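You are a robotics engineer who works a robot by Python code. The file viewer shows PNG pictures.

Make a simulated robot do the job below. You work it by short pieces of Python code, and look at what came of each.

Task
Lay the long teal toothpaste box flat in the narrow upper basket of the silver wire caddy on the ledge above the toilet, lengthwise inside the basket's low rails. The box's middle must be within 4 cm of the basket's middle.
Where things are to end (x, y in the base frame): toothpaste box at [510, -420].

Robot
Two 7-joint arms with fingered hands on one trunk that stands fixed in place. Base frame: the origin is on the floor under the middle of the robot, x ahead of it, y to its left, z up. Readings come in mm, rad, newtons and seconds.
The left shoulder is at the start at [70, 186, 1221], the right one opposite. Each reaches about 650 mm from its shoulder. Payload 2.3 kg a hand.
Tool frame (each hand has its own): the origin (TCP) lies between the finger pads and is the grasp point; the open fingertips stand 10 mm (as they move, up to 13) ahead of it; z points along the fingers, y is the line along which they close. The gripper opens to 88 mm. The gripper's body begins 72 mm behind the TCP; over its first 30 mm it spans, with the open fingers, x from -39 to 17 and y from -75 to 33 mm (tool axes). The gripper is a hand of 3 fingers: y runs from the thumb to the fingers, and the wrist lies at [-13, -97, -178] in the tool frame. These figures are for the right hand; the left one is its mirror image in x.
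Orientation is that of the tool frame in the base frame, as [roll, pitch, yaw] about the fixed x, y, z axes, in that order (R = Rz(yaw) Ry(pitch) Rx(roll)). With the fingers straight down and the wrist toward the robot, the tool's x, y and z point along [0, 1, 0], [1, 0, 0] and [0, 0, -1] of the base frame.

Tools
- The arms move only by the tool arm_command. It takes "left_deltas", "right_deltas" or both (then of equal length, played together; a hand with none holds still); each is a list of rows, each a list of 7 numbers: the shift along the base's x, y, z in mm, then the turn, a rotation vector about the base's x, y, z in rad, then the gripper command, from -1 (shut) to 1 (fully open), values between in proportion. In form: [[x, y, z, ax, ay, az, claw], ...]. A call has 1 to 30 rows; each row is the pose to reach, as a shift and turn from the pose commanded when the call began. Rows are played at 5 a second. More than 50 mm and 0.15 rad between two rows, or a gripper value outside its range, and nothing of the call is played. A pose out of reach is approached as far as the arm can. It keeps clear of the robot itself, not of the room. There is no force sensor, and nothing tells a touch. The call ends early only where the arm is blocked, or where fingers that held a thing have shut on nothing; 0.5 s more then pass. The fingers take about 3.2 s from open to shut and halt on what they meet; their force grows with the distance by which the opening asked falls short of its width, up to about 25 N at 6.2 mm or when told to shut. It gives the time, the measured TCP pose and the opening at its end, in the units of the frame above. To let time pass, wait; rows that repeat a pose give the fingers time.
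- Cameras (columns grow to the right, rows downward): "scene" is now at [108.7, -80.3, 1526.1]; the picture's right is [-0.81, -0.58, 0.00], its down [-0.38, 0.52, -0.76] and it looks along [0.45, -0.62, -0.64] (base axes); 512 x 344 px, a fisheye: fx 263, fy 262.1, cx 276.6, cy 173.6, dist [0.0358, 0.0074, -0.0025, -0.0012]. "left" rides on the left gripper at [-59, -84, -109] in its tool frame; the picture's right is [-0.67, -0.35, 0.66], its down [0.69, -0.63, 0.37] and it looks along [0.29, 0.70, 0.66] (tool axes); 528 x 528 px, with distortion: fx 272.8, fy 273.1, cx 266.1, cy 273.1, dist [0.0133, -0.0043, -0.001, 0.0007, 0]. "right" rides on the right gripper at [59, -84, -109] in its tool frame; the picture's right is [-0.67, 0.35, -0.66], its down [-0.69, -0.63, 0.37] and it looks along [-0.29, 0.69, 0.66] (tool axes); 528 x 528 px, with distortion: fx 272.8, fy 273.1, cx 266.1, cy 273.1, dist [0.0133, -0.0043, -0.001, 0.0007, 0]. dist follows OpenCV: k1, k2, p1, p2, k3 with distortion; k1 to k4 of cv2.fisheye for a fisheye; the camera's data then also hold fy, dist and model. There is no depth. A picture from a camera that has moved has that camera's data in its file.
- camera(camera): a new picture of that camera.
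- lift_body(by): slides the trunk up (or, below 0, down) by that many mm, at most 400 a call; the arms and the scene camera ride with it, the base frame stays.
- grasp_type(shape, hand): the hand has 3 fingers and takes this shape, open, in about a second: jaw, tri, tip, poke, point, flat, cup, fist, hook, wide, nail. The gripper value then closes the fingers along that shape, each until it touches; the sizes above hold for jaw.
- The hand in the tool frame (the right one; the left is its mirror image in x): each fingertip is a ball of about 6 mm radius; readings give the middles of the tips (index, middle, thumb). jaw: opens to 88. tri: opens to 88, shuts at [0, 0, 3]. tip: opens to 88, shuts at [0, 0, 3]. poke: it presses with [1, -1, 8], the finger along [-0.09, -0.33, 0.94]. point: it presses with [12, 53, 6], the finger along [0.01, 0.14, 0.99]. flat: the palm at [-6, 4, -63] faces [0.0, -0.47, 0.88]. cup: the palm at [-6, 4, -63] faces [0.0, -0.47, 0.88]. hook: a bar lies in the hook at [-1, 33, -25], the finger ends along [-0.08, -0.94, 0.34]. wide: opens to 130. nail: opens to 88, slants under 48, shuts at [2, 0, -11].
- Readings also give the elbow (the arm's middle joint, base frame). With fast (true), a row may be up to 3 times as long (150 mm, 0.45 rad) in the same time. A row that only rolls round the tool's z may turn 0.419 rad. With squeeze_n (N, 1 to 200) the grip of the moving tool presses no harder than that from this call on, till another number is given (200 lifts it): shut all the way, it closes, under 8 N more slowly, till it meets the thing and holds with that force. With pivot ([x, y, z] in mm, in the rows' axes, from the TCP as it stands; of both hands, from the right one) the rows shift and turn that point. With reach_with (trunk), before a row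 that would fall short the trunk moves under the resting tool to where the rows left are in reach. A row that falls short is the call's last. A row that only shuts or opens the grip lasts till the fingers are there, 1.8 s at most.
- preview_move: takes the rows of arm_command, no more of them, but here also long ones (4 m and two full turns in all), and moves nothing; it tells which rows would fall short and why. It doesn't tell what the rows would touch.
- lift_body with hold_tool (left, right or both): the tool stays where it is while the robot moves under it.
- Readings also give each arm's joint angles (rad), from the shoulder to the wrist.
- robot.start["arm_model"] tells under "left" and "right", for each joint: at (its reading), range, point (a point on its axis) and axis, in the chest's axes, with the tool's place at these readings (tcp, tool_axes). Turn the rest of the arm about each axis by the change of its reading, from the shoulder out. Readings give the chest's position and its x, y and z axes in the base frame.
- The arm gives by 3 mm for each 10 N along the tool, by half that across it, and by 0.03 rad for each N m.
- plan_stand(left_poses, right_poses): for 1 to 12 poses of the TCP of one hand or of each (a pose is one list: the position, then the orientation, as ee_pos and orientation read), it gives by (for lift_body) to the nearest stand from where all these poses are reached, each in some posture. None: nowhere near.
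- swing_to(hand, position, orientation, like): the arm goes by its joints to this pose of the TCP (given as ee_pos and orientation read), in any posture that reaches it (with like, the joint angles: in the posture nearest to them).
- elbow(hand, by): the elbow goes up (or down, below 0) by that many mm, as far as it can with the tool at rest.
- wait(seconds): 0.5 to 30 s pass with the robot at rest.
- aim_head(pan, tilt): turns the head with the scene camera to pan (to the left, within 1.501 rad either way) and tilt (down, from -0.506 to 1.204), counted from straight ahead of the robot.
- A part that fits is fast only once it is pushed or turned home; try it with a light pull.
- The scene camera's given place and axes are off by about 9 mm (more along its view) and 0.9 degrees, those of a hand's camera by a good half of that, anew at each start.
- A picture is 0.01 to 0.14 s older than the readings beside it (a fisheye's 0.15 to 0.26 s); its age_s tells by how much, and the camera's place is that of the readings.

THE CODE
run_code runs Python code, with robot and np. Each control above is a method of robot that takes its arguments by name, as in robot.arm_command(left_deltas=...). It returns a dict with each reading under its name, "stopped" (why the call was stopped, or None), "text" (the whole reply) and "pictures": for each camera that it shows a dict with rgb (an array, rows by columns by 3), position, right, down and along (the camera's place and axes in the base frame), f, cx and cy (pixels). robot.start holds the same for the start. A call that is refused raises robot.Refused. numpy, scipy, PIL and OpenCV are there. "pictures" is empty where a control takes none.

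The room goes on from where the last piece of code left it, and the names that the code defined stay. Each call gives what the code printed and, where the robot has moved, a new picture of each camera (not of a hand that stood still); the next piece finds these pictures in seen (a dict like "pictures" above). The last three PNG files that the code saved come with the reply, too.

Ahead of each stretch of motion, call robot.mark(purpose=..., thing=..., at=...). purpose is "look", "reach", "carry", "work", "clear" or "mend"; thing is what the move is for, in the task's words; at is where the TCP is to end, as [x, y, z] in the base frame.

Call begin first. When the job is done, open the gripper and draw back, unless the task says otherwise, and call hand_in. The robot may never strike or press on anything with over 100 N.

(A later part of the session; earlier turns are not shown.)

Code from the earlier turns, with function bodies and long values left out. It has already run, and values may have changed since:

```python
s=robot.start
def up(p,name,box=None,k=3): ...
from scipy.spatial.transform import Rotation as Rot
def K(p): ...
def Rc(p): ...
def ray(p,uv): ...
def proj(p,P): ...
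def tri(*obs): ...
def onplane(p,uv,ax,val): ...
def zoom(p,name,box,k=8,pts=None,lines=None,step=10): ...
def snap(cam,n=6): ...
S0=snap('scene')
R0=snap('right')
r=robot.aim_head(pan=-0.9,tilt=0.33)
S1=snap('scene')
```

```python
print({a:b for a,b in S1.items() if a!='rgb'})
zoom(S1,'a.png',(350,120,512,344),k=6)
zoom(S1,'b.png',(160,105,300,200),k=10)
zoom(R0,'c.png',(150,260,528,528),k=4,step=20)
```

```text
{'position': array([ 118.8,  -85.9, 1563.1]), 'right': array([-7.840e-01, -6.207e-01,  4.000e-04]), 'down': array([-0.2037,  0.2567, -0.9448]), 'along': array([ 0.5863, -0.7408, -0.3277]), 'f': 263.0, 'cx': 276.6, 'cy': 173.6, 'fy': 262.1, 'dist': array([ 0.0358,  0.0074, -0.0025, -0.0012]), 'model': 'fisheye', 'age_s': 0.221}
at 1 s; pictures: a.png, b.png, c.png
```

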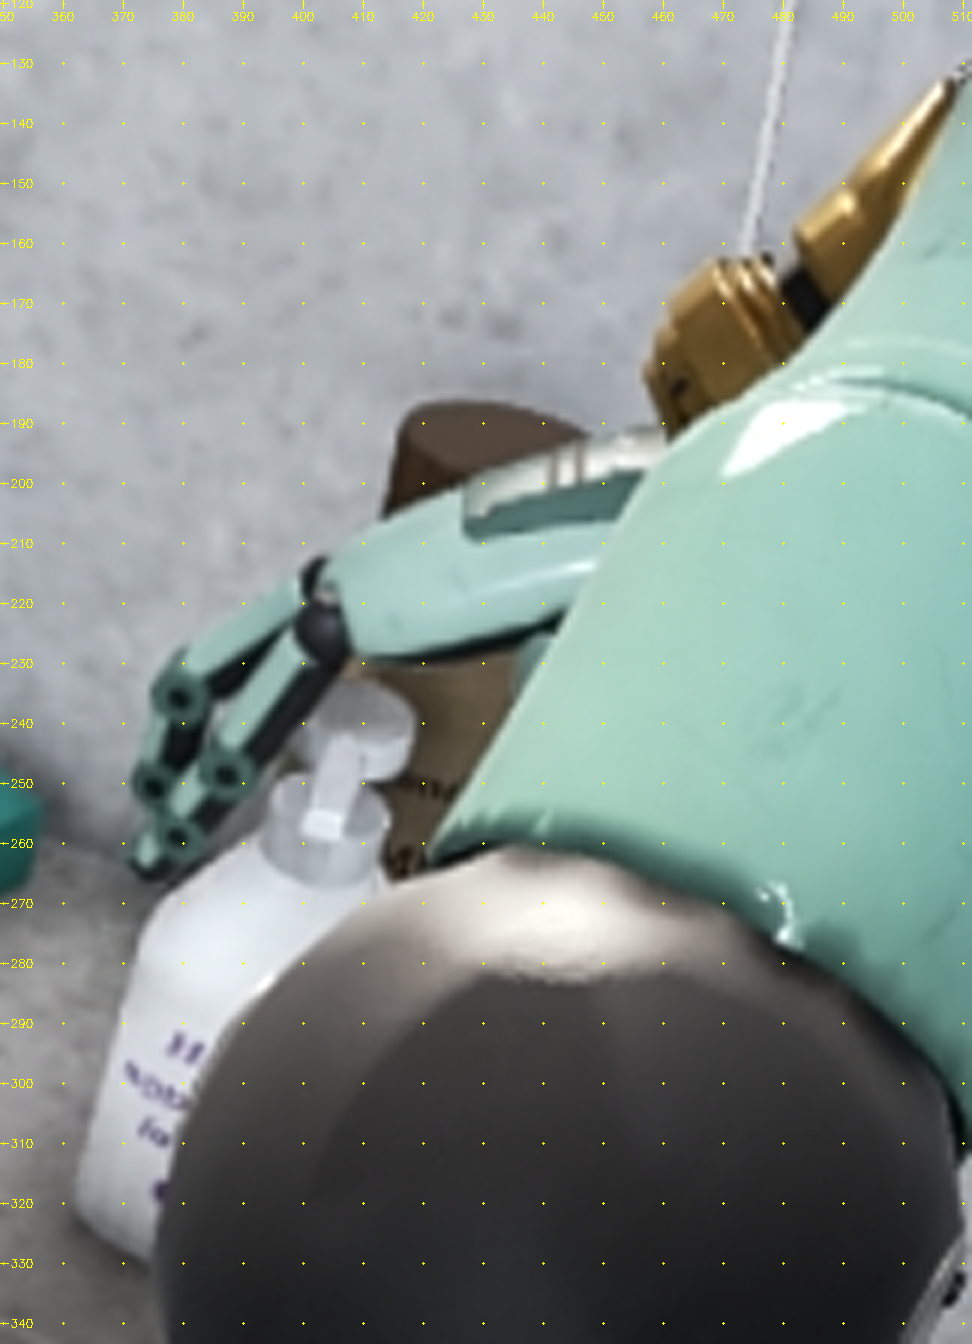

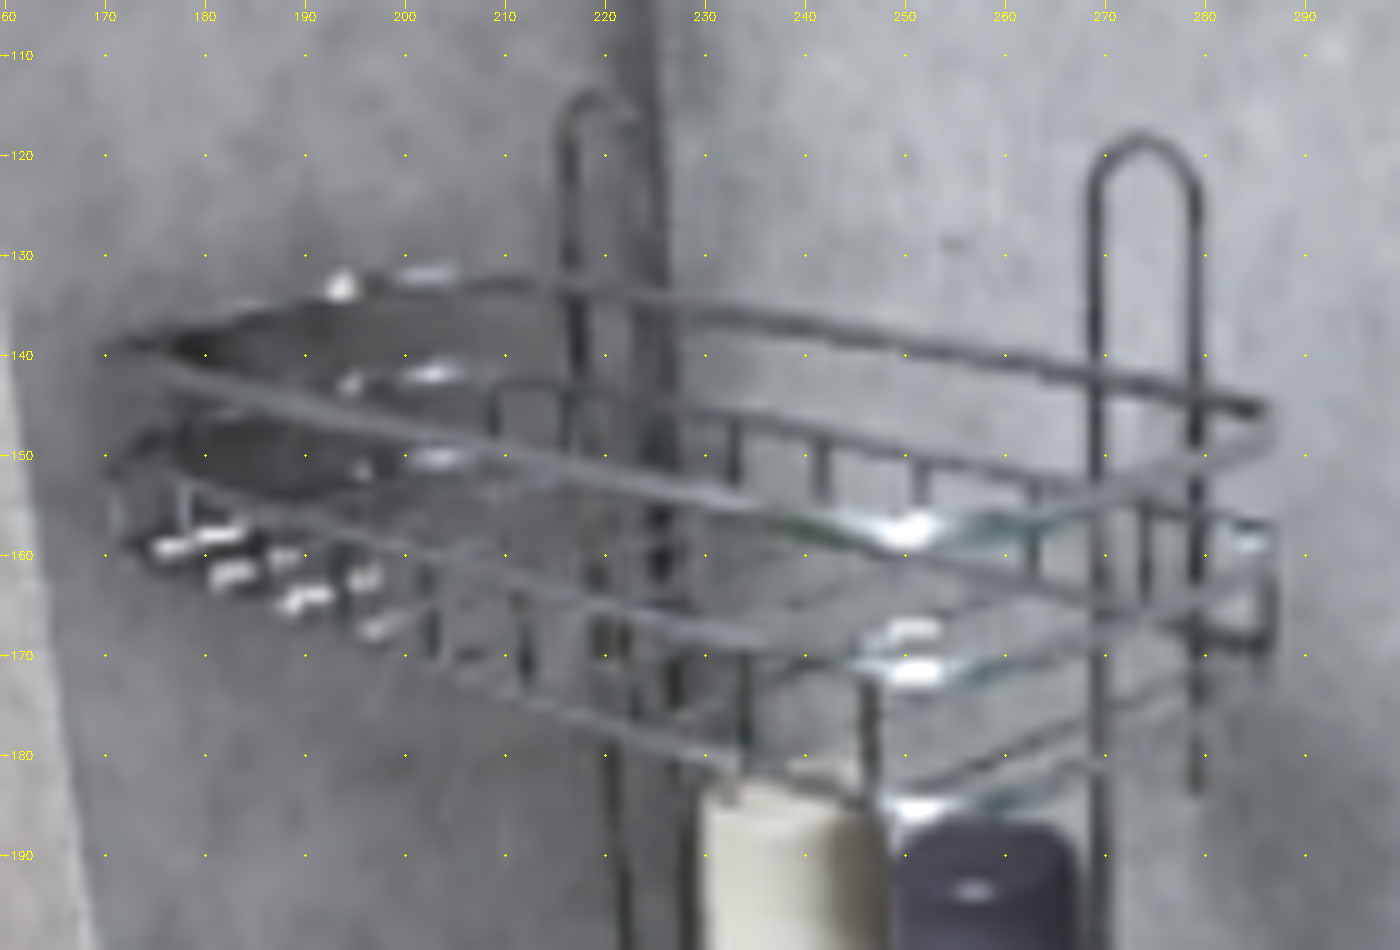

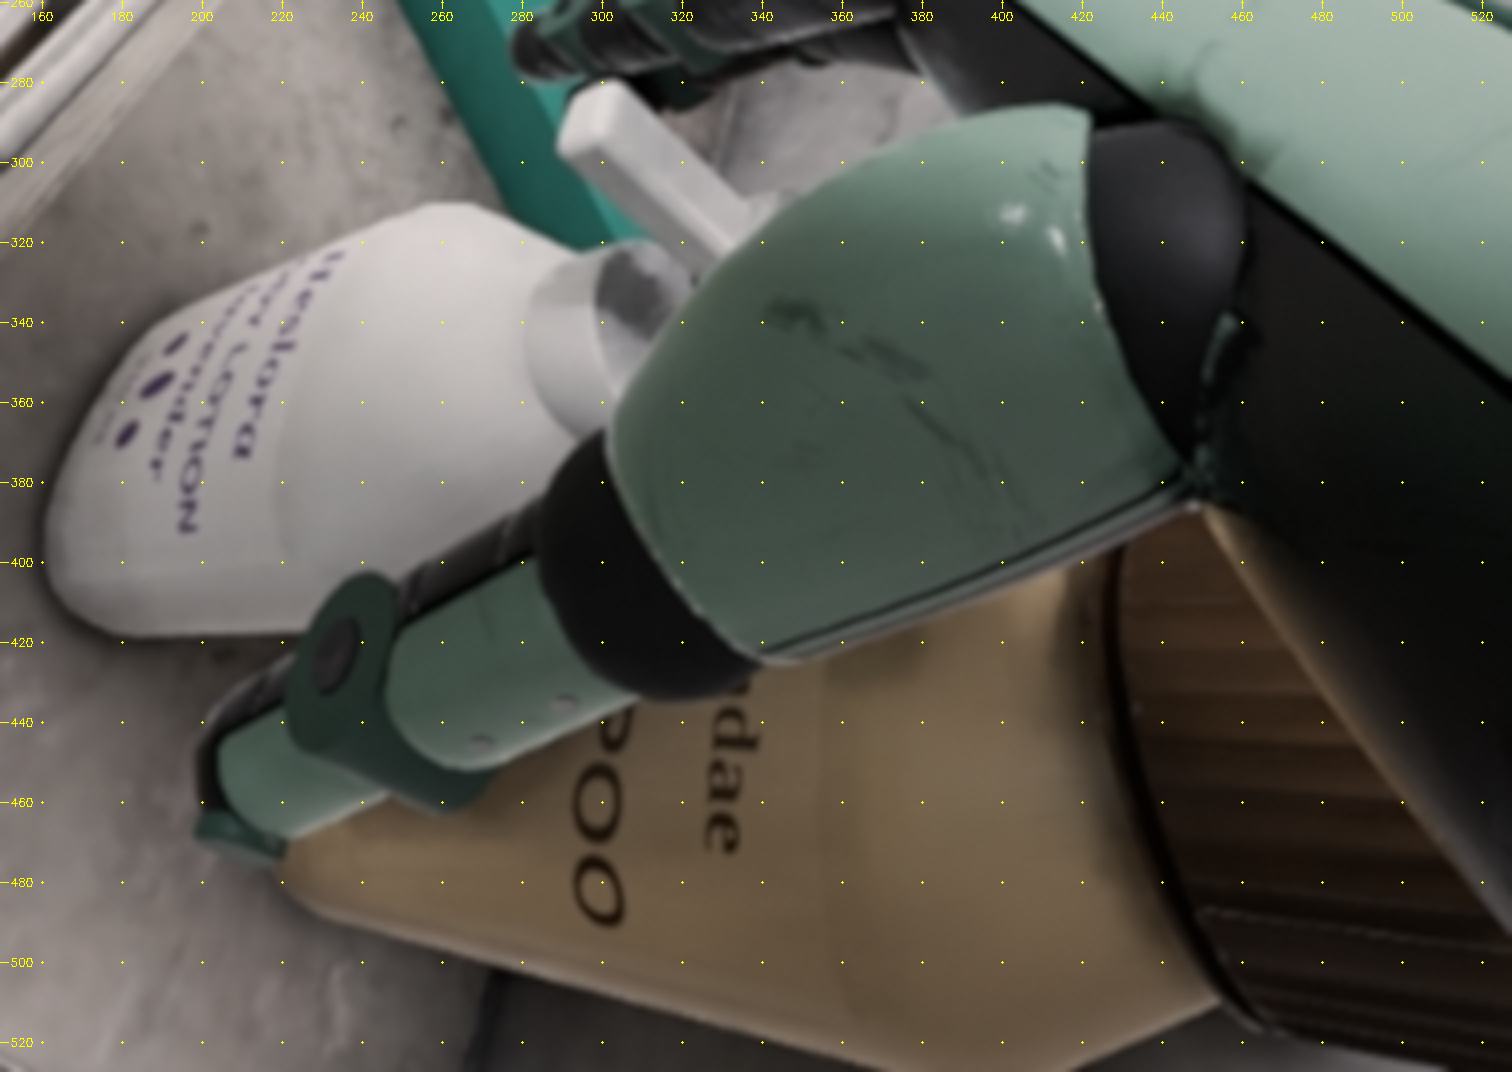

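```python
print('nozzle tip',tri((S1,(403,257.5)),(R0,(296,288))))
print('collar top',tri((S1,(404.5,254)),(R0,(320,345))))
print('shampoo cap top',[onplane(S1,(433,194),1,y) for y in (-470,-490,-510)],tri((S1,(417,190)),(S0,(405,70))))
print('shampoo base',onplane(R0,(222,480),2,1200), 'cap low', [onplane(R0,(428,440),1,y) for y in (-450,-470,-490)])
print('niche back right',[onplane(S1,uv,1,-560) for uv in ((474,160),(488,22))], 'sill',onplane(S1,(330,22),1,-560), 'back left',onplane(S1,(224,40),1,-560))
print('niche front left',[onplane(S1,uv,1,-357) for uv in ((177,237),(153,10))])
print('back right mid',tri((S1,(286.5,158)),(S0,(270,37)),(R0,(459,175))))
print('back right low',tri((S1,(286.5,169)),(S0,(270,49)),(R0,(437,186))))
print('wire end',tri((S1,(279,184)),(S0,(263,65)),(R0,(406,198))))
print('front right v top',tri((S1,(246.3,171)),(S0,(228,48)),(R0,(409,88))))
print('front right v bot',tri((S1,(246.7,184.7)),(S0,(228.3,62)),(R0,(385.5,104))))
print('loop',tri((S1,(219,113.7)),(R0,(499,92))), onplane(S1,(274,118.5),1,-482))
print('top rail',[onplane(S1,uv,2,1457) for uv in ((170,140),(180,143),(210,150),(240,157),(251,158),(270,153),(286,147),(280,145),(250,139),(215,133),(202,132),(185,135.5))])
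print('low rail',[onplane(S1,uv,2,1409) for uv in ((171,158.5),(212,174),(234,181),(251,185.5),(270,180),(286,171),(270,165),(250,160),(204,150))])
print('front verticals',[onplane(S1,uv,1,-370) for uv in ((246.5,178),(234,175),(222,172),(212,169),(202.5,165),(193.5,161),(178,155),(171,155))])
print('back verticals',[onplane(S1,uv,1,-480) for uv in ((286.5,163),(274,161),(263,157),(251.5,154),(242,152),(233,150),(209,146))])
print('fingers in S1',proj(S1,[[136.7+49.1,-384+4.9,1342.8],[136.7+50.3,-384-9.2,1341.7]]))
am=s['arm_model']['right']
q0=np.array(am['at']);PT=np.array(am['point']);AX=np.array(am['axis']);AX/=np.linalg.norm(AX,axis=1)[:,None];RNG=np.array(am['range'])
T0=np.array(am['tcp']);RT0=np.array(am['tool_axes']).T
CH=np.array([[1.0, 0.0, -0.0022], [0.0, 1.0, 0.0021], [0.0022, -0.0021, 1.0]]).T
def rodr(a,t):
    Kx=np.array([[0,-a[2],a[1]],[a[2],0,-a[0]],[-a[1],a[0],0]]);return np.eye(3)+np.sin(t)*Kx+(1-np.cos(t))*Kx@Kx
def fk(q,cz=1220):
    R=CH.copy();t=np.array([2.,-2.3,cz]);pts=[];axs=[]
    for i in range(7):
        pts.append(R@PT[i]+t);axs.append(R@AX[i])
        Ri=rodr(AX[i],q[i]-q0[i]);t=t+R@(PT[i]-Ri@PT[i]);R=R@Ri
    return R@T0+t,R@RT0,np.array(pts),np.array(axs)
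print(fk(q0)[0],fk(q0)[2].round())
for e in (0.035,0.1,0.2,0.3,0.4,0.5,0.7,1,2,2.5):
    q=q0.copy();q[3]=e;P=fk(q)[2];print(e,np.linalg.norm(P[5]-P[1]).round(1))
print(robot.preview_move(right_deltas=[[0,30,30,0,0,0,1],[180,-60,30,0,0,-0.38,1],[180,-90,-125,0,0,-0.38,1]])['text'])
```

```text
nozzle tip (array([ 148.1, -377.3, 1369. ]), [2.7, 2.7])
collar top (array([ 151.9, -422.1, 1346.7]), [3.9, 3.9])
shampoo cap top [array([ 134.4, -470. , 1424.1]), array([ 135.2, -490. , 1416.8]), array([ 136. , -510. , 1409.6])] (array([ 157.4, -441.1, 1434.3]), [1.3, 1.3])
shampoo base [  93.1 -494.  1200. ] cap low [array([ 113.1, -450. , 1397.5]), array([ 122.6, -470. , 1388.4]), array([ 132. , -490. , 1379.3])]
niche back right [array([  79.1, -560. , 1466.7]), array([  77.2, -560. , 1692.2])] sill [ 362.4 -560.  1693.2] back left [ 671.8 -560.  1690.6]
niche front left [array([ 661.5, -357. , 1198.5]), array([ 677.3, -357. , 1747.9])]
back right mid (array([ 405.8, -477.6, 1430.8]), [4.2, 3.4, 1.6])
back right low (array([ 404.9, -476.3, 1408.7]), [3.9, 3.0, 1.7])
wire end (array([ 425.1, -479.4, 1372. ]), [4.2, 3.5, 1.3])
front right v top (array([ 406.9, -370.3, 1431.9]), [3.5, 2.6, 1.4])
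front right v bot (array([ 405.2, -367.5, 1409.4]), [3.7, 3.2, 1.2])
loop (array([ 601.2, -480. , 1502.2]), [1.9, 1.9]) [ 438.8 -482.  1499.6]
top rail [array([ 623.1, -356.5, 1457. ]), array([ 574.6, -352.4, 1457. ]), array([ 474.7, -351.9, 1457. ]), array([ 400.1, -351.7, 1457. ]), array([ 382.8, -357.9, 1457. ]), array([ 379.4, -398.1, 1457. ]), array([ 384.2, -447.7, 1457. ]), array([ 402. , -453.5, 1457. ]), array([ 483. , -459.7, 1457. ]), array([ 599.8, -463.2, 1457. ]), array([ 639.7, -454.6, 1457. ]), array([ 638. , -404.6, 1457. ])]
low rail [array([ 648.2, -367.3, 1409. ]), array([ 484.8, -359.8, 1409. ]), array([ 426.7, -360.6, 1409. ]), array([ 390.5, -363.7, 1409. ]), array([ 382.8, -401.7, 1409. ]), array([ 390.1, -456.5, 1409. ]), array([ 437., -467., 1409.]), array([ 493.1, -468.3, 1409. ]), array([ 648.7, -463.1, 1409. ])]
front verticals [array([ 406.2, -370. , 1416.3]), array([ 436.3, -370. , 1414.9]), array([ 468.2, -370. , 1413.6]), array([ 497.2, -370. , 1413.4]), array([ 527.1, -370. , 1415.6]), array([ 557.9, -370. , 1418.3]), array([ 618.6, -370. , 1421.3]), array([ 651.2, -370. , 1416.2])]
back verticals [array([ 406.3, -480. , 1415.8]), array([ 437.4, -480. , 1414.2]), array([ 466.7, -480. , 1417.5]), array([ 499.5, -480. , 1418.7]), array([ 528.7, -480. , 1418.6]), array([ 558.3, -480. , 1418.8]), array([ 649.2, -480. , 1415.9])]
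fingers in S1 [[372.50700682 261.67877614]
 [375.01801517 256.81920169]]
[ 133.4772  -381.2646  1344.91609] [[  69. -132. 1220.]
 [  69. -186. 1220.]
 [  82. -186. 1287.]
 [ 101. -206. 1446.]
 [  84. -264. 1486.]
 [  37. -394. 1523.]
 [  70. -394. 1479.]]
0.035 440.7
0.1 441.7
0.2 442.4
0.3 441.9
0.4 440.4
0.5 437.7
0.7 429.1
1 408.3
2 276.8
2.5 183.1
right hand would fall short: row 1 (row 1: joint 1, 6 at its end (1 is at the shoulder); short by 31.0 mm and 0.0 rad; another posture of the arm reaches the last pose; with reach_with the robot looks for a place from which the rows are in reach)
right fingertips at the last pose, as now bent (base frame): [[363.0, -486.0, 1218.0], [359.0, -500.0, 1217.0], [269.0, -454.0, 1219.0]]
at 1 s; pictures: scene
```

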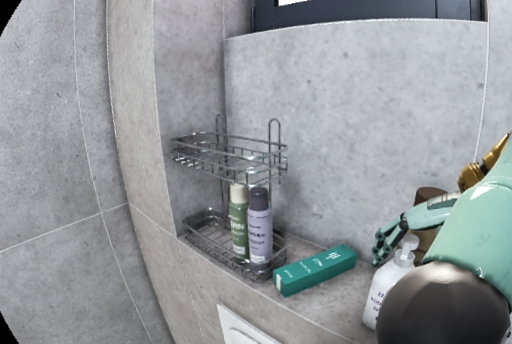

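```python
OFF=np.array([3.2,-2.8,0.1])
def Rz(a):return Rot.from_euler('z',a,degrees=True).as_matrix()
def Ry(a):return Rot.from_euler('y',a,degrees=True).as_matrix()
def Rx(a):return Rot.from_euler('x',a,degrees=True).as_matrix()
RD=np.diag([1.,-1,-1])
def ori(phi,t,roll=0,pitch=0):  # phi: box direction; t: lean of the fingers along the box; roll,pitch: of the box
    return Rz(phi)@Ry(-pitch)@Rx(-roll)@Ry(-t)@RD
def rpy(R):return Rot.from_matrix(R).as_euler('xyz')
def ik(P,R,q,cz=1281,it=60,null=0.05):
    q=q.copy();mid=RNG.mean(1);half=(RNG[:,1]-RNG[:,0])/2
    for k in range(it):
        p,Rt,pts,axs=fk(q,cz)
        e=np.r_[(P-OFF-p)/200,Rot.from_matrix(R@Rt.T).as_rotvec()]
        J=np.vstack([np.cross(axs,p-pts).T/200,axs.T])
        Ji=J.T@np.linalg.inv(J@J.T+1e-4*np.eye(6))
        g=-((q-mid)/half)**5*null*(k<it-8)
        dq=Ji@e+(np.eye(7)-Ji@J)@g
        m=abs(dq).max()
        if m>0.3:dq*=0.3/m
        q=np.clip(q+dq,RNG[:,0],RNG[:,1])
    p,Rt,pts,axs=fk(q,cz)
    return q,np.linalg.norm(P-OFF-p),np.linalg.norm(Rot.from_matrix(R@Rt.T).as_rotvec()),pts+OFF
from scipy.spatial.transform import Slerp
def chain(poses,q,cz=1281,n=6):
    for (Pa,Ra),(Pb,Rb) in zip(poses[:-1],poses[1:]):
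        sl=Slerp([0,1],Rot.from_matrix([Ra,Rb]));w=0
        for u in np.linspace(0,1,n+1)[1:]:
            q,e,er,pts=ik(np.array(Pa)*(1-u)+np.array(Pb)*u,sl(u).as_matrix(),q,cz,it=25);w=max(w,e)
        print(np.round(Pb),'q',q.round(2),'err',round(w,1),'elbow',pts[3].round(),'wrist',pts[5].round(),'reach',np.linalg.norm(pts[5]-pts[1]).round())
    return q
print(ori(0,45)[:,2],ori(0,0,20)[:,2])
for phi in (20,0,-25):
  print('phi',phi)
  poses=[([137,-384,1406],ori(90,0)),([250,-395,1406],ori(85,0)),([310,-450,1330],ori(68,0)),([321,-469,1219],ori(68,0)),([305,-420,1240],ori(55,0)),([295,-395,1219],ori(phi,0)),([285,-395,1219],ori(phi,45)),([285,-340,1300],ori(0,45)),([330,-320,1490],ori(0,45)),([500,-410,1490],ori(0,45,15)),([500,-420,1430],ori(0,45))]
  chain(poses,q0)
for t in (0,20,30,35,40,45):
    print(t,robot.plan_stand(right_poses=[[495,-420,1430,*rpy(ori(0,t))]])['text'][:200])
```

```text
[ 0.70710678  0.         -0.70710678] [ 0.         -0.34202014 -0.93969262]
phi 20
[ 250 -395 1406] q [ 2.79 -0.03 -1.7   1.31  1.03 -1.79 -1.33] err 0.0 elbow [ 149. -205. 1497.] wrist [ 152. -399. 1584.] reach 378.0
[ 310 -450 1330] q [ 2.53  0.02 -1.63  1.47  1.21 -1.42 -1.2 ] err 0.0 elbow [ 202. -217. 1469.] wrist [ 215. -425. 1508.] reach 358.0
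[ 321 -469 1219] q [ 2.37  0.11 -1.45  1.73  1.46 -1.18 -1.52] err 0.0 elbow [ 231. -237. 1440.] wrist [ 226. -444. 1397.] reach 320.0
[ 305 -420 1240] q [ 2.36 -0.2  -1.54  2.02  1.44 -1.14 -1.31] err 0.0 elbow [ 234. -164. 1443.] wrist [ 218. -375. 1418.] reach 273.0
[ 295 -395 1219] q [ 2.08 -0.4  -1.64  2.2   1.35 -1.   -0.57] err 31.0 elbow [ 263. -120. 1390.] wrist [ 236. -331. 1389.] reach 242.0
[ 285 -395 1219] q [ 2.43 -0.04 -1.55  2.51  1.93 -1.37 -1.21] err 18.1 elbow [ 223. -203. 1454.] wrist [ 126. -351. 1337.] reach 180.0
[ 285 -340 1300] q [ 1.66 -0.4  -2.55  2.51  1.62 -1.82 -0.24] err 25.0 elbow [ 285. -111. 1320.] wrist [ 161. -245. 1427.] reach 180.0
[ 330 -320 1490] q [ 2.26 -0.4  -2.42  1.53  1.41 -1.79  0.4 ] err 11.5 elbow [ 229. -113. 1431.] wrist [ 195. -228. 1606.] reach 350.0
[ 500 -410 1490] q [ 2.26 -0.1  -1.88  0.72  1.23 -1.14  0.9 ] err 5.2 elbow [ 246. -188. 1432.] wrist [ 365. -286. 1578.] reach 428.0
[ 500 -420 1430] q [ 2.31 -0.09 -1.57  0.88  1.11 -1.1   0.91] err 0.0 elbow [ 243. -190. 1435.] wrist [ 365. -323. 1547.] reach 418.0
phi 0
[ 250 -395 1406] q [ 2.79 -0.03 -1.7   1.31  1.03 -1.79 -1.33] err 0.0 elbow [ 149. -205. 1497.] wrist [ 152. -399. 1584.] reach 378.0
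[ 310 -450 1330] q [ 2.53  0.02 -1.63  1.47  1.21 -1.42 -1.2 ] err 0.0 elbow [ 202. -217. 1469.] wrist [ 215. -425. 1508.] reach 358.0
[ 321 -469 1219] q [ 2.37  0.11 -1.45  1.73  1.46 -1.18 -1.52] err 0.0 elbow [ 231. -237. 1440.] wrist [ 226. -444. 1397.] reach 320.0
[ 305 -420 1240] q [ 2.36 -0.2  -1.54  2.02  1.44 -1.14 -1.31] err 0.0 elbow [ 234. -164. 1443.] wrist [ 218. -375. 1418.] reach 273.0
[ 295 -395 1219] q [ 1.59 -0.4  -2.11  2.08  1.36 -1.39 -0.14] err 25.9 elbow [ 291. -117. 1297.] wrist [ 279. -304. 1397.] reach 263.0
[ 285 -395 1219] q [ 1.81 -0.35 -1.83  2.51  2.14 -1.52 -0.59] err 42.7 elbow [ 287. -132. 1340.] wrist [ 181. -315. 1351.] reach 181.0
[ 285 -340 1300] q [ 1.66 -0.4  -2.55  2.51  1.62 -1.82 -0.24] err 40.8 elbow [ 285. -111. 1320.] wrist [ 161. -245. 1427.] reach 180.0
[ 330 -320 1490] q [ 2.26 -0.4  -2.42  1.53  1.41 -1.79  0.4 ] err 11.5 elbow [ 229. -113. 1431.] wrist [ 195. -228. 1606.] reach 350.0
[ 500 -410 1490] q [ 2.26 -0.1  -1.88  0.72  1.23 -1.14  0.9 ] err 5.2 elbow [ 246. -188. 1432.] wrist [ 365. -286. 1578.] reach 428.0
[ 500 -420 1430] q [ 2.31 -0.09 -1.57  0.88  1.11 -1.1   0.91] err 0.0 elbow [ 243. -190. 1435.] wrist [ 365. -323. 1547.] reach 418.0
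phi -25
[ 250 -395 1406] q [ 2.79 -0.03 -1.7   1.31  1.03 -1.79 -1.33] err 0.0 elbow [ 149. -205. 1497.] wrist [ 152. -399. 1584.] reach 378.0
[ 310 -450 1330] q [ 2.53  0.02 -1.63  1.47  1.21 -1.42 -1.2 ] err 0.0 elbow [ 202. -217. 1469.] wrist [ 215. -425. 1508.] reach 358.0
[ 321 -469 1219] q [ 2.37  0.11 -1.45  1.73  1.46 -1.18 -1.52] err 0.0 elbow [ 231. -237. 1440.] wrist [ 226. -444. 1397.] reach 320.0
[ 305 -420 1240] q [ 2.36 -0.2  -1.54  2.02  1.44 -1.14 -1.31] err 0.0 elbow [ 234. -164. 1443.] wrist [ 218. -375. 1418.] reach 273.0
[ 295 -395 1219] q [ 1.6  -0.4  -2.06  1.86  1.09 -1.46  0.44] err 20.0 elbow [ 291. -118. 1298.] wrist [ 324. -303. 1397.] reach 300.0
[ 285 -395 1219] q [ 1.03 -0.4  -2.48  2.51  1.91 -1.57  0.42] err 28.3 elbow [ 267. -112. 1185.] wrist [ 230. -255. 1338.] reach 180.0
[ 285 -340 1300] q [ 1.66 -0.4  -2.55  2.51  1.62 -1.82 -0.24] err 30.7 elbow [ 285. -111. 1320.] wrist [ 161. -245. 1427.] reach 180.0
[ 330 -320 1490] q [ 2.26 -0.4  -2.42  1.53  1.41 -1.79  0.4 ] err 11.5 elbow [ 229. -113. 1431.] wrist [ 195. -228. 1606.] reach 350.0
[ 500 -410 1490] q [ 2.26 -0.1  -1.88  0.72  1.23 -1.14  0.9 ] err 5.2 elbow [ 246. -188. 1432.] wrist [ 365. -286. 1578.] reach 428.0
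[ 500 -420 1430] q [ 2.31 -0.09 -1.57  0.88  1.11 -1.1   0.91] err 0.0 elbow [ 243. -190. 1435.] wrist [ 365. -323. 1547.] reach 418.0
0 by: None
20 by: None
30 by: None
35 by: None
40 by: None
45 by: None
at 1 s; pictures: scene
```

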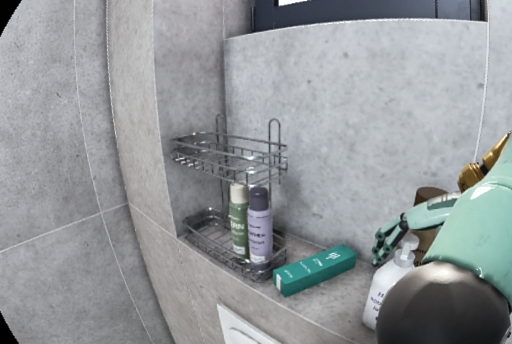

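```python
for t in (40,45,50,60,70,80):
    out=[]
    for x in (440,460,480,500):
        W=np.array([x,-420,1430])+ori(0,t)@[-13,-97,-178]
        out.append((x,robot.plan_stand(right_poses=[[x,-420,1430,*rpy(ori(0,t))]])['text'][4:40],int(np.linalg.norm(W-[72,-189,1281])),int(np.linalg.norm(W-[72,-189,1220]))))
    print(t,out)
```

```text
40 [(440, 'None', 392, 437), (460, 'None', 405, 449), (480, 'None', 418, 461), (500, 'None', 432, 473)]
45 [(440, 'None', 377, 423), (460, 'None', 390, 434), (480, 'None', 403, 446), (500, 'None', 417, 458)]
50 [(440, '0.0', 363, 408), (460, 'None', 376, 419), (480, 'None', 389, 431), (500, 'None', 403, 443)]
60 [(440, '0.0', 335, 379), (460, '0.0', 347, 390), (480, '0.0', 361, 402), (500, '0.0', 375, 415)]
70 [(440, '0.0', 309, 351), (460, '0.0', 322, 362), (480, '0.0', 335, 375), (500, '0.0', 350, 388)]
80 [(440, '0.0', 286, 325), (460, '0.0', 300, 338), (480, '0.0', 314, 350), (500, '0.0', 329, 364)]
at 1 s; pictures: scene
```

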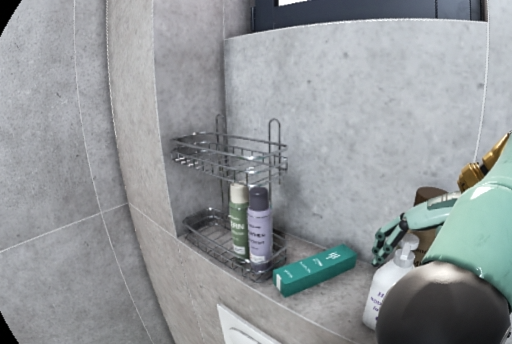

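```python
robot.mark(purpose="reach",thing="toothpaste box",at=[321,-469,1219])
r=robot.lift_body(by=61)
print(r['text'])
S2=snap('scene');R2=snap('right')
up(S2,'a.png',k=3);up(R2,'b.png',k=2.5)
```

```text
time: 2.6
left_ee_pos: [499.9, 184.0, 1305.1]
left_orientation: [-3.138, -0.002, 1.572]
left_gripper_width: 87.6
left_shape: jaw
left_fingertips: [[-5.3, 49.4, 1.7], [9.0, 50.5, 3.2], [-0.2, -50.2, 1.1]]
left_joint angles: [2.702, 0.038, -0.009, 1.216, -0.014, -0.84, -0.03]
left_elbow: [186.7, 194.4, 1479.3]
right_ee_pos: [137.1, -384.6, 1406.7]
right_orientation: [-3.138, -0.004, 1.571]
right_gripper_width: 87.7
right_shape: jaw
right_fingertips: [[4.9, 49.1, 2.2], [-9.2, 50.3, 3.3], [-0.7, -50.2, 1.9]]
right_joint angles: [2.965, -0.002, -1.958, 1.377, 0.833, -1.986, -1.691]
right_elbow: [101.5, -207.6, 1510.2]
trunk travel left (down, up): [-840.0, 0.0]
chest position: [3.3, -1.4, 1282.1]
chest axes: [[1.0, 0.0, -0.0024], [0.0, 1.0, 0.0021], [0.0024, -0.0021, 1.0]]
head pan, tilt: [-0.901, 0.332]
at 3 s; pictures: scene, right, left, a.png, b.png
```

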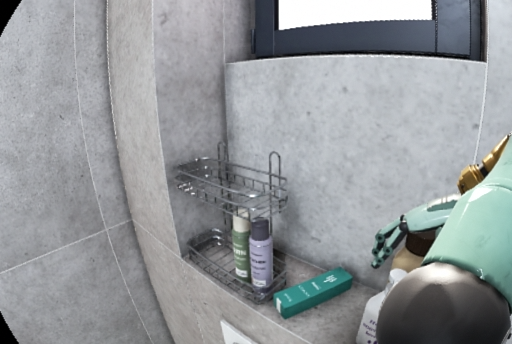

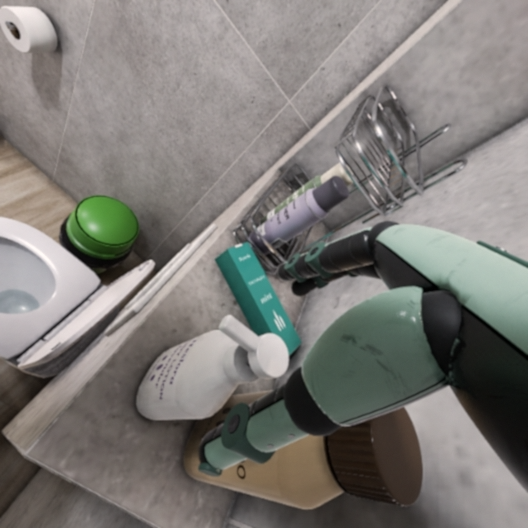

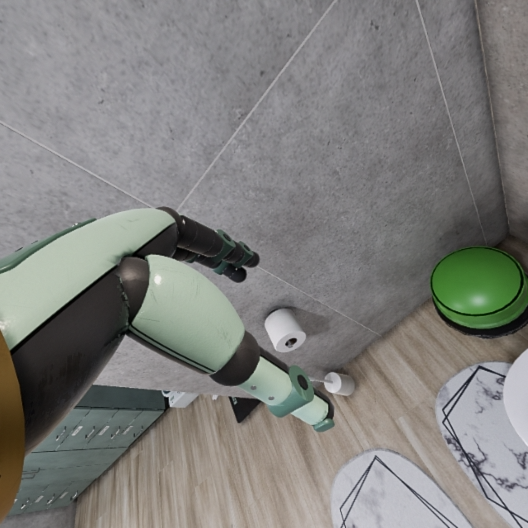

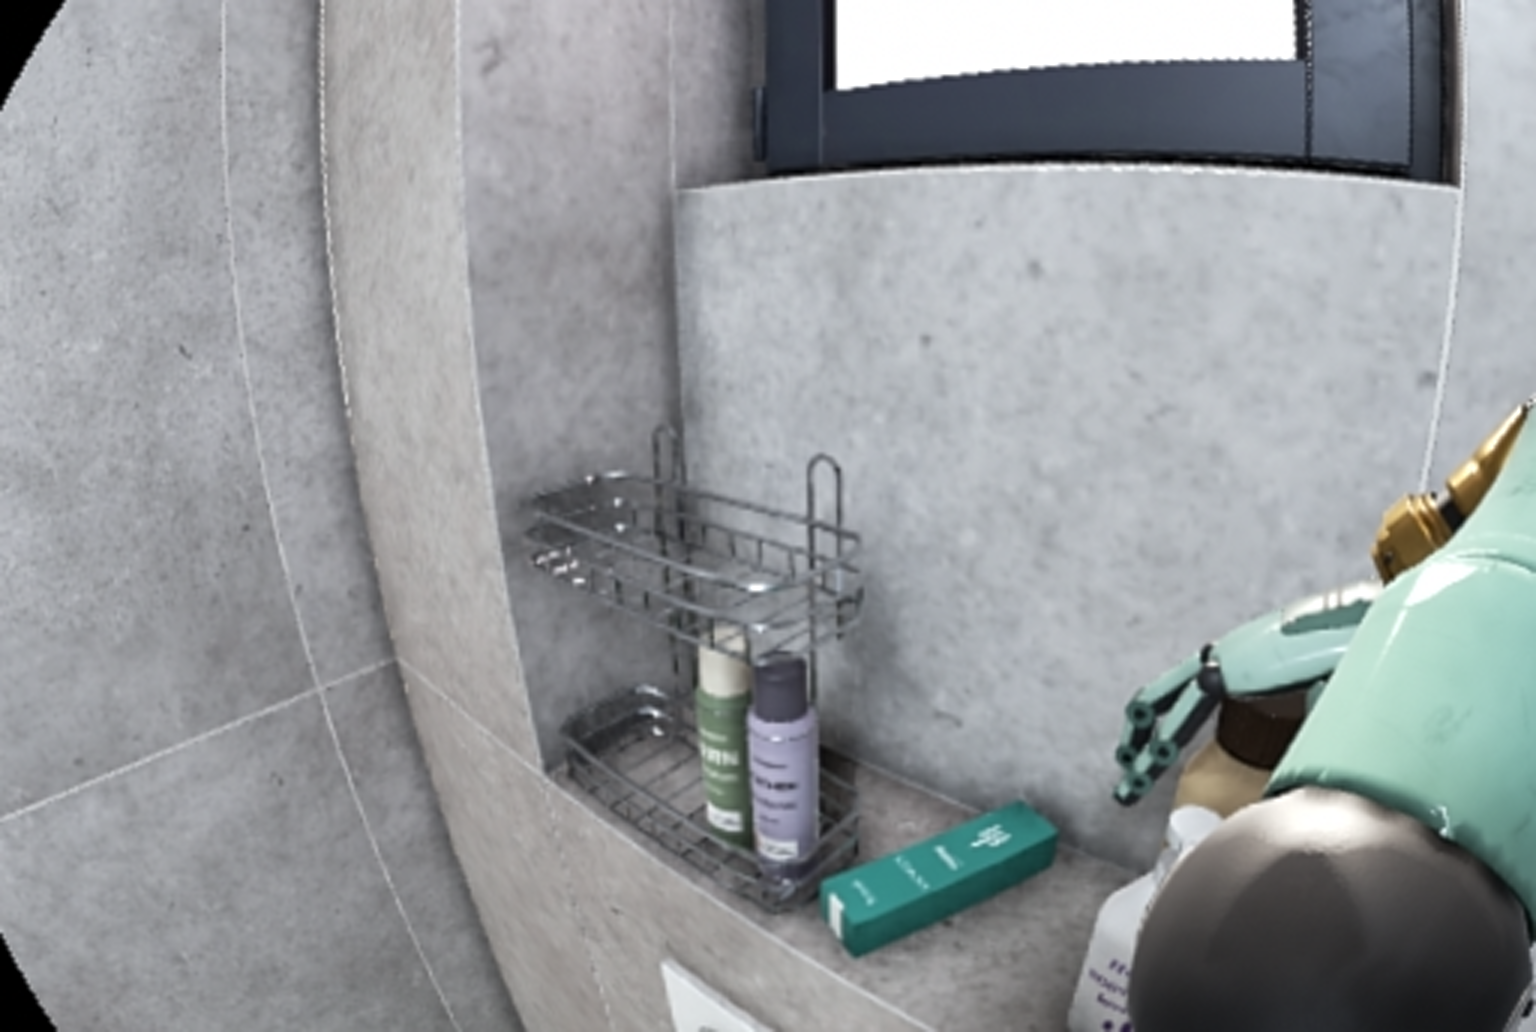

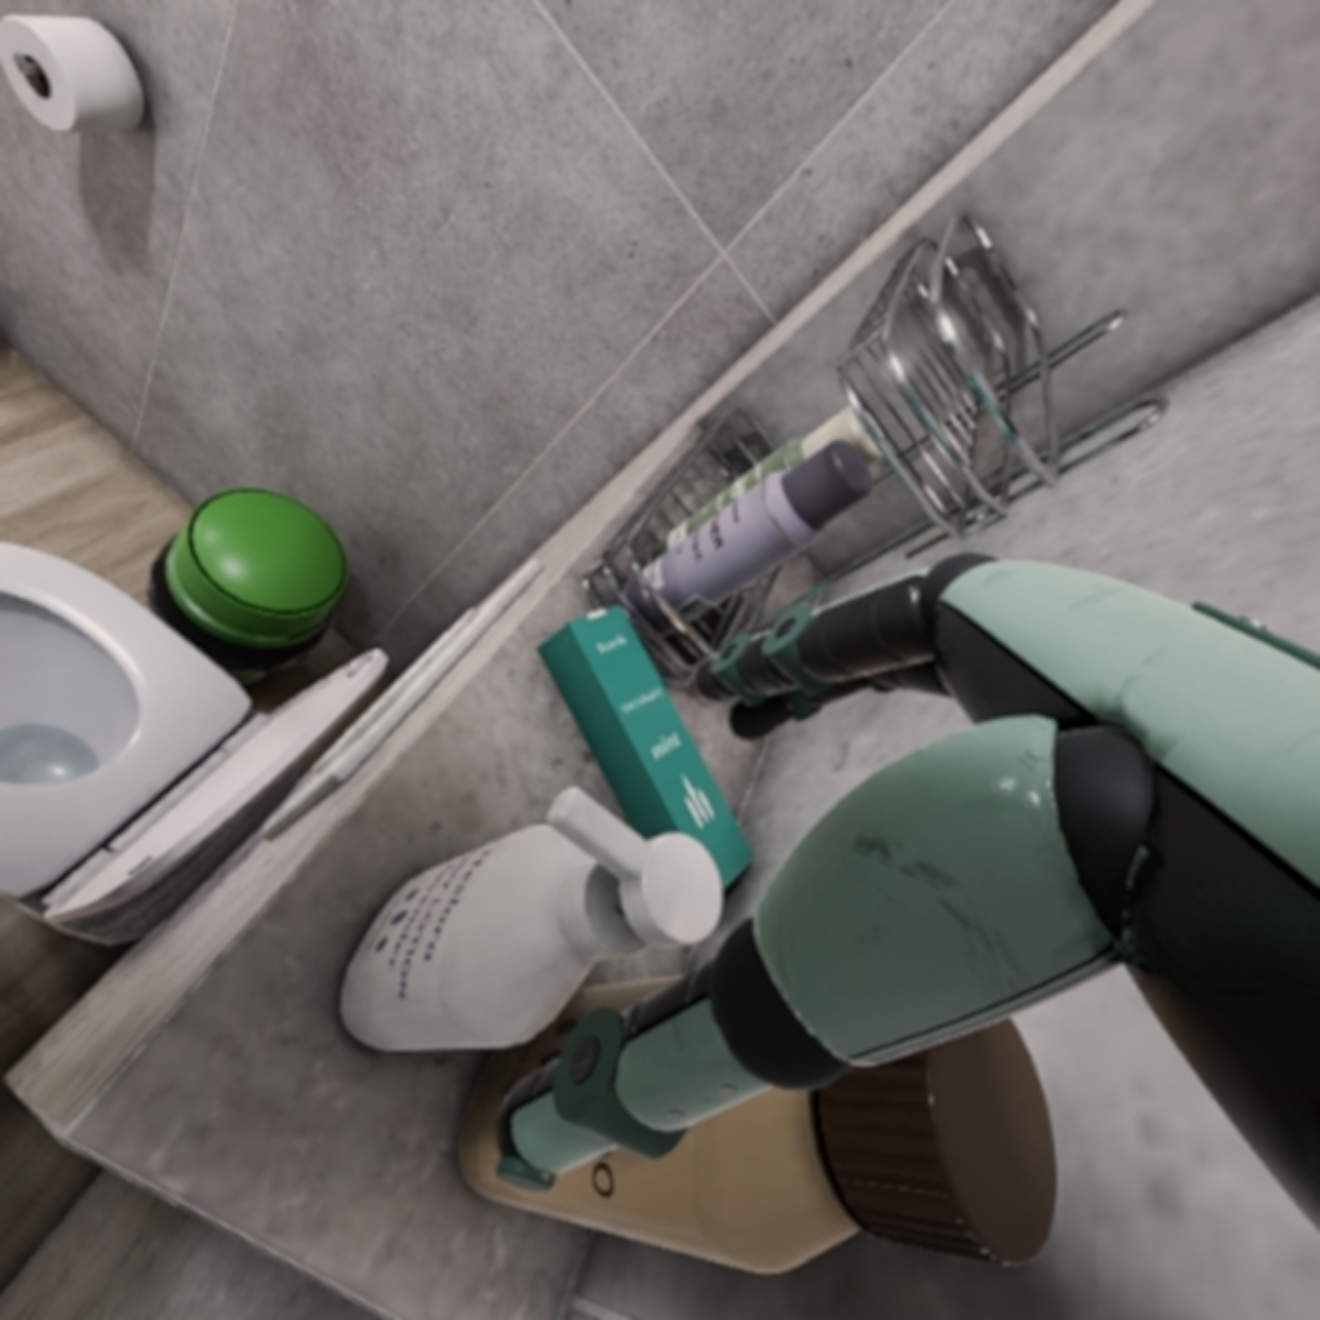

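```python
ST=r
def cur():return np.array(ST['right_ee_pos']),Rot.from_euler('xyz',ST['right_orientation']).as_matrix()
def rows_of(poses,base=None):
    P0,R0_=base or cur()
    return [[*map(float,np.array(P)-P0),*map(float,Rot.from_matrix(R@R0_.T).as_rotvec()),float(g)] for P,R,g in poses]
def pv(poses):
    return robot.preview_move(right_deltas=rows_of([(p[0],p[1],1) for p in poses]))['text'].split('\n')[0]
for t in (30,35,40,45,50):
    out=[]
    for x in (460,480,500,520):
        W=np.array([x,-420,1430])+ori(0,t)@[-13,-97,-178]
        print(t,x,robot.plan_stand(right_poses=[[x,-420,1430,*rpy(ori(0,t))]])['text'][4:40],int(np.linalg.norm(W-[72,-189,1281])),pv([([300,-400,1400],ori(70,0)),([400,-400,1400],ori(0,45)),([x,-420,1430],ori(0,t))])[:200])
print('nozzle',tri((S1,(403,257.5)),(R0,(296,288)),(R2,(225,322))))
print('pump head',tri((S1,(409,238.5)),(R2,(272,355))))
print('cap top',tri((S1,(433,194)),(R2,(397,452))))
zoom(R2,'a.png',(200,220,330,380),k=8)
zoom(R2,'b.png',(320,70,480,235),k=8)
zoom(S2,'c.png',(165,135,300,230),k=10)
```

```text
30 460 None 434 every row is in reach
30 480 None 447 right hand would fall short: row 3 (row 3: the arm is stretched; short by 6.0 mm and 0.017 rad; no clear posture reaches the last pose from here; it does with the tool turned by [0.0, -0.262, 0.0] rad
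30 500 None 461 right hand would fall short: row 3 (row 3: the arm is stretched; short by 18.0 mm and 0.052 rad; no clear posture reaches the last pose from here; it does with the tool turned by [0.0, -0.524, 0.0] ra
30 520 None 476 right hand would fall short: row 3 (row 3: the arm is stretched; short by 28.0 mm and 0.052 rad; no clear posture reaches the last pose from here; it does with the tool turned by [0.0, -0.524, 0.0] ra
35 460 None 419 every row is in reach
35 480 None 433 every row is in reach
35 500 None 447 right hand would fall short: row 3 (row 3: the arm is stretched; short by 6.0 mm and 0.017 rad; no clear posture reaches the last pose from here; it does with the tool turned by [0.0, -0.262, 0.0] rad
35 520 None 461 right hand would fall short: row 3 (row 3: the arm is stretched; short by 18.0 mm and 0.017 rad; no clear posture reaches the last pose from here; it does with the tool turned by [0.0, -0.524, 0.0] ra
40 460 0.0 405 every row is in reach
40 480 None 418 every row is in reach
40 500 None 432 every row is in reach
40 520 None 446 right hand would fall short: row 3 (row 3: the arm is stretched; short by 5.0 mm and 0.0 rad; no clear posture reaches the last pose from here; it does with the tool turned by [0.0, -0.262, 0.0] rad a
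45 460 0.0 390 every row is in reach
45 480 0.0 403 every row is in reach
45 500 0.0 417 every row is in reach
45 520 None 431 every row is in reach
50 460 0.0 376 every row is in reach
50 480 0.0 389 every row is in reach
50 500 0.0 403 every row is in reach
50 520 0.0 417 every row is in reach
nozzle (array([ 148.6, -379.2, 1368.1]), [3.2, 2.6, 1.5])
pump head (array([ 151. , -421.9, 1370.4]), [1.3, 1.3])
cap top (array([ 136.7, -519.8, 1406.7]), [0.7, 0.7])
at 3 s; pictures: scene, a.png, b.png, c.png
```

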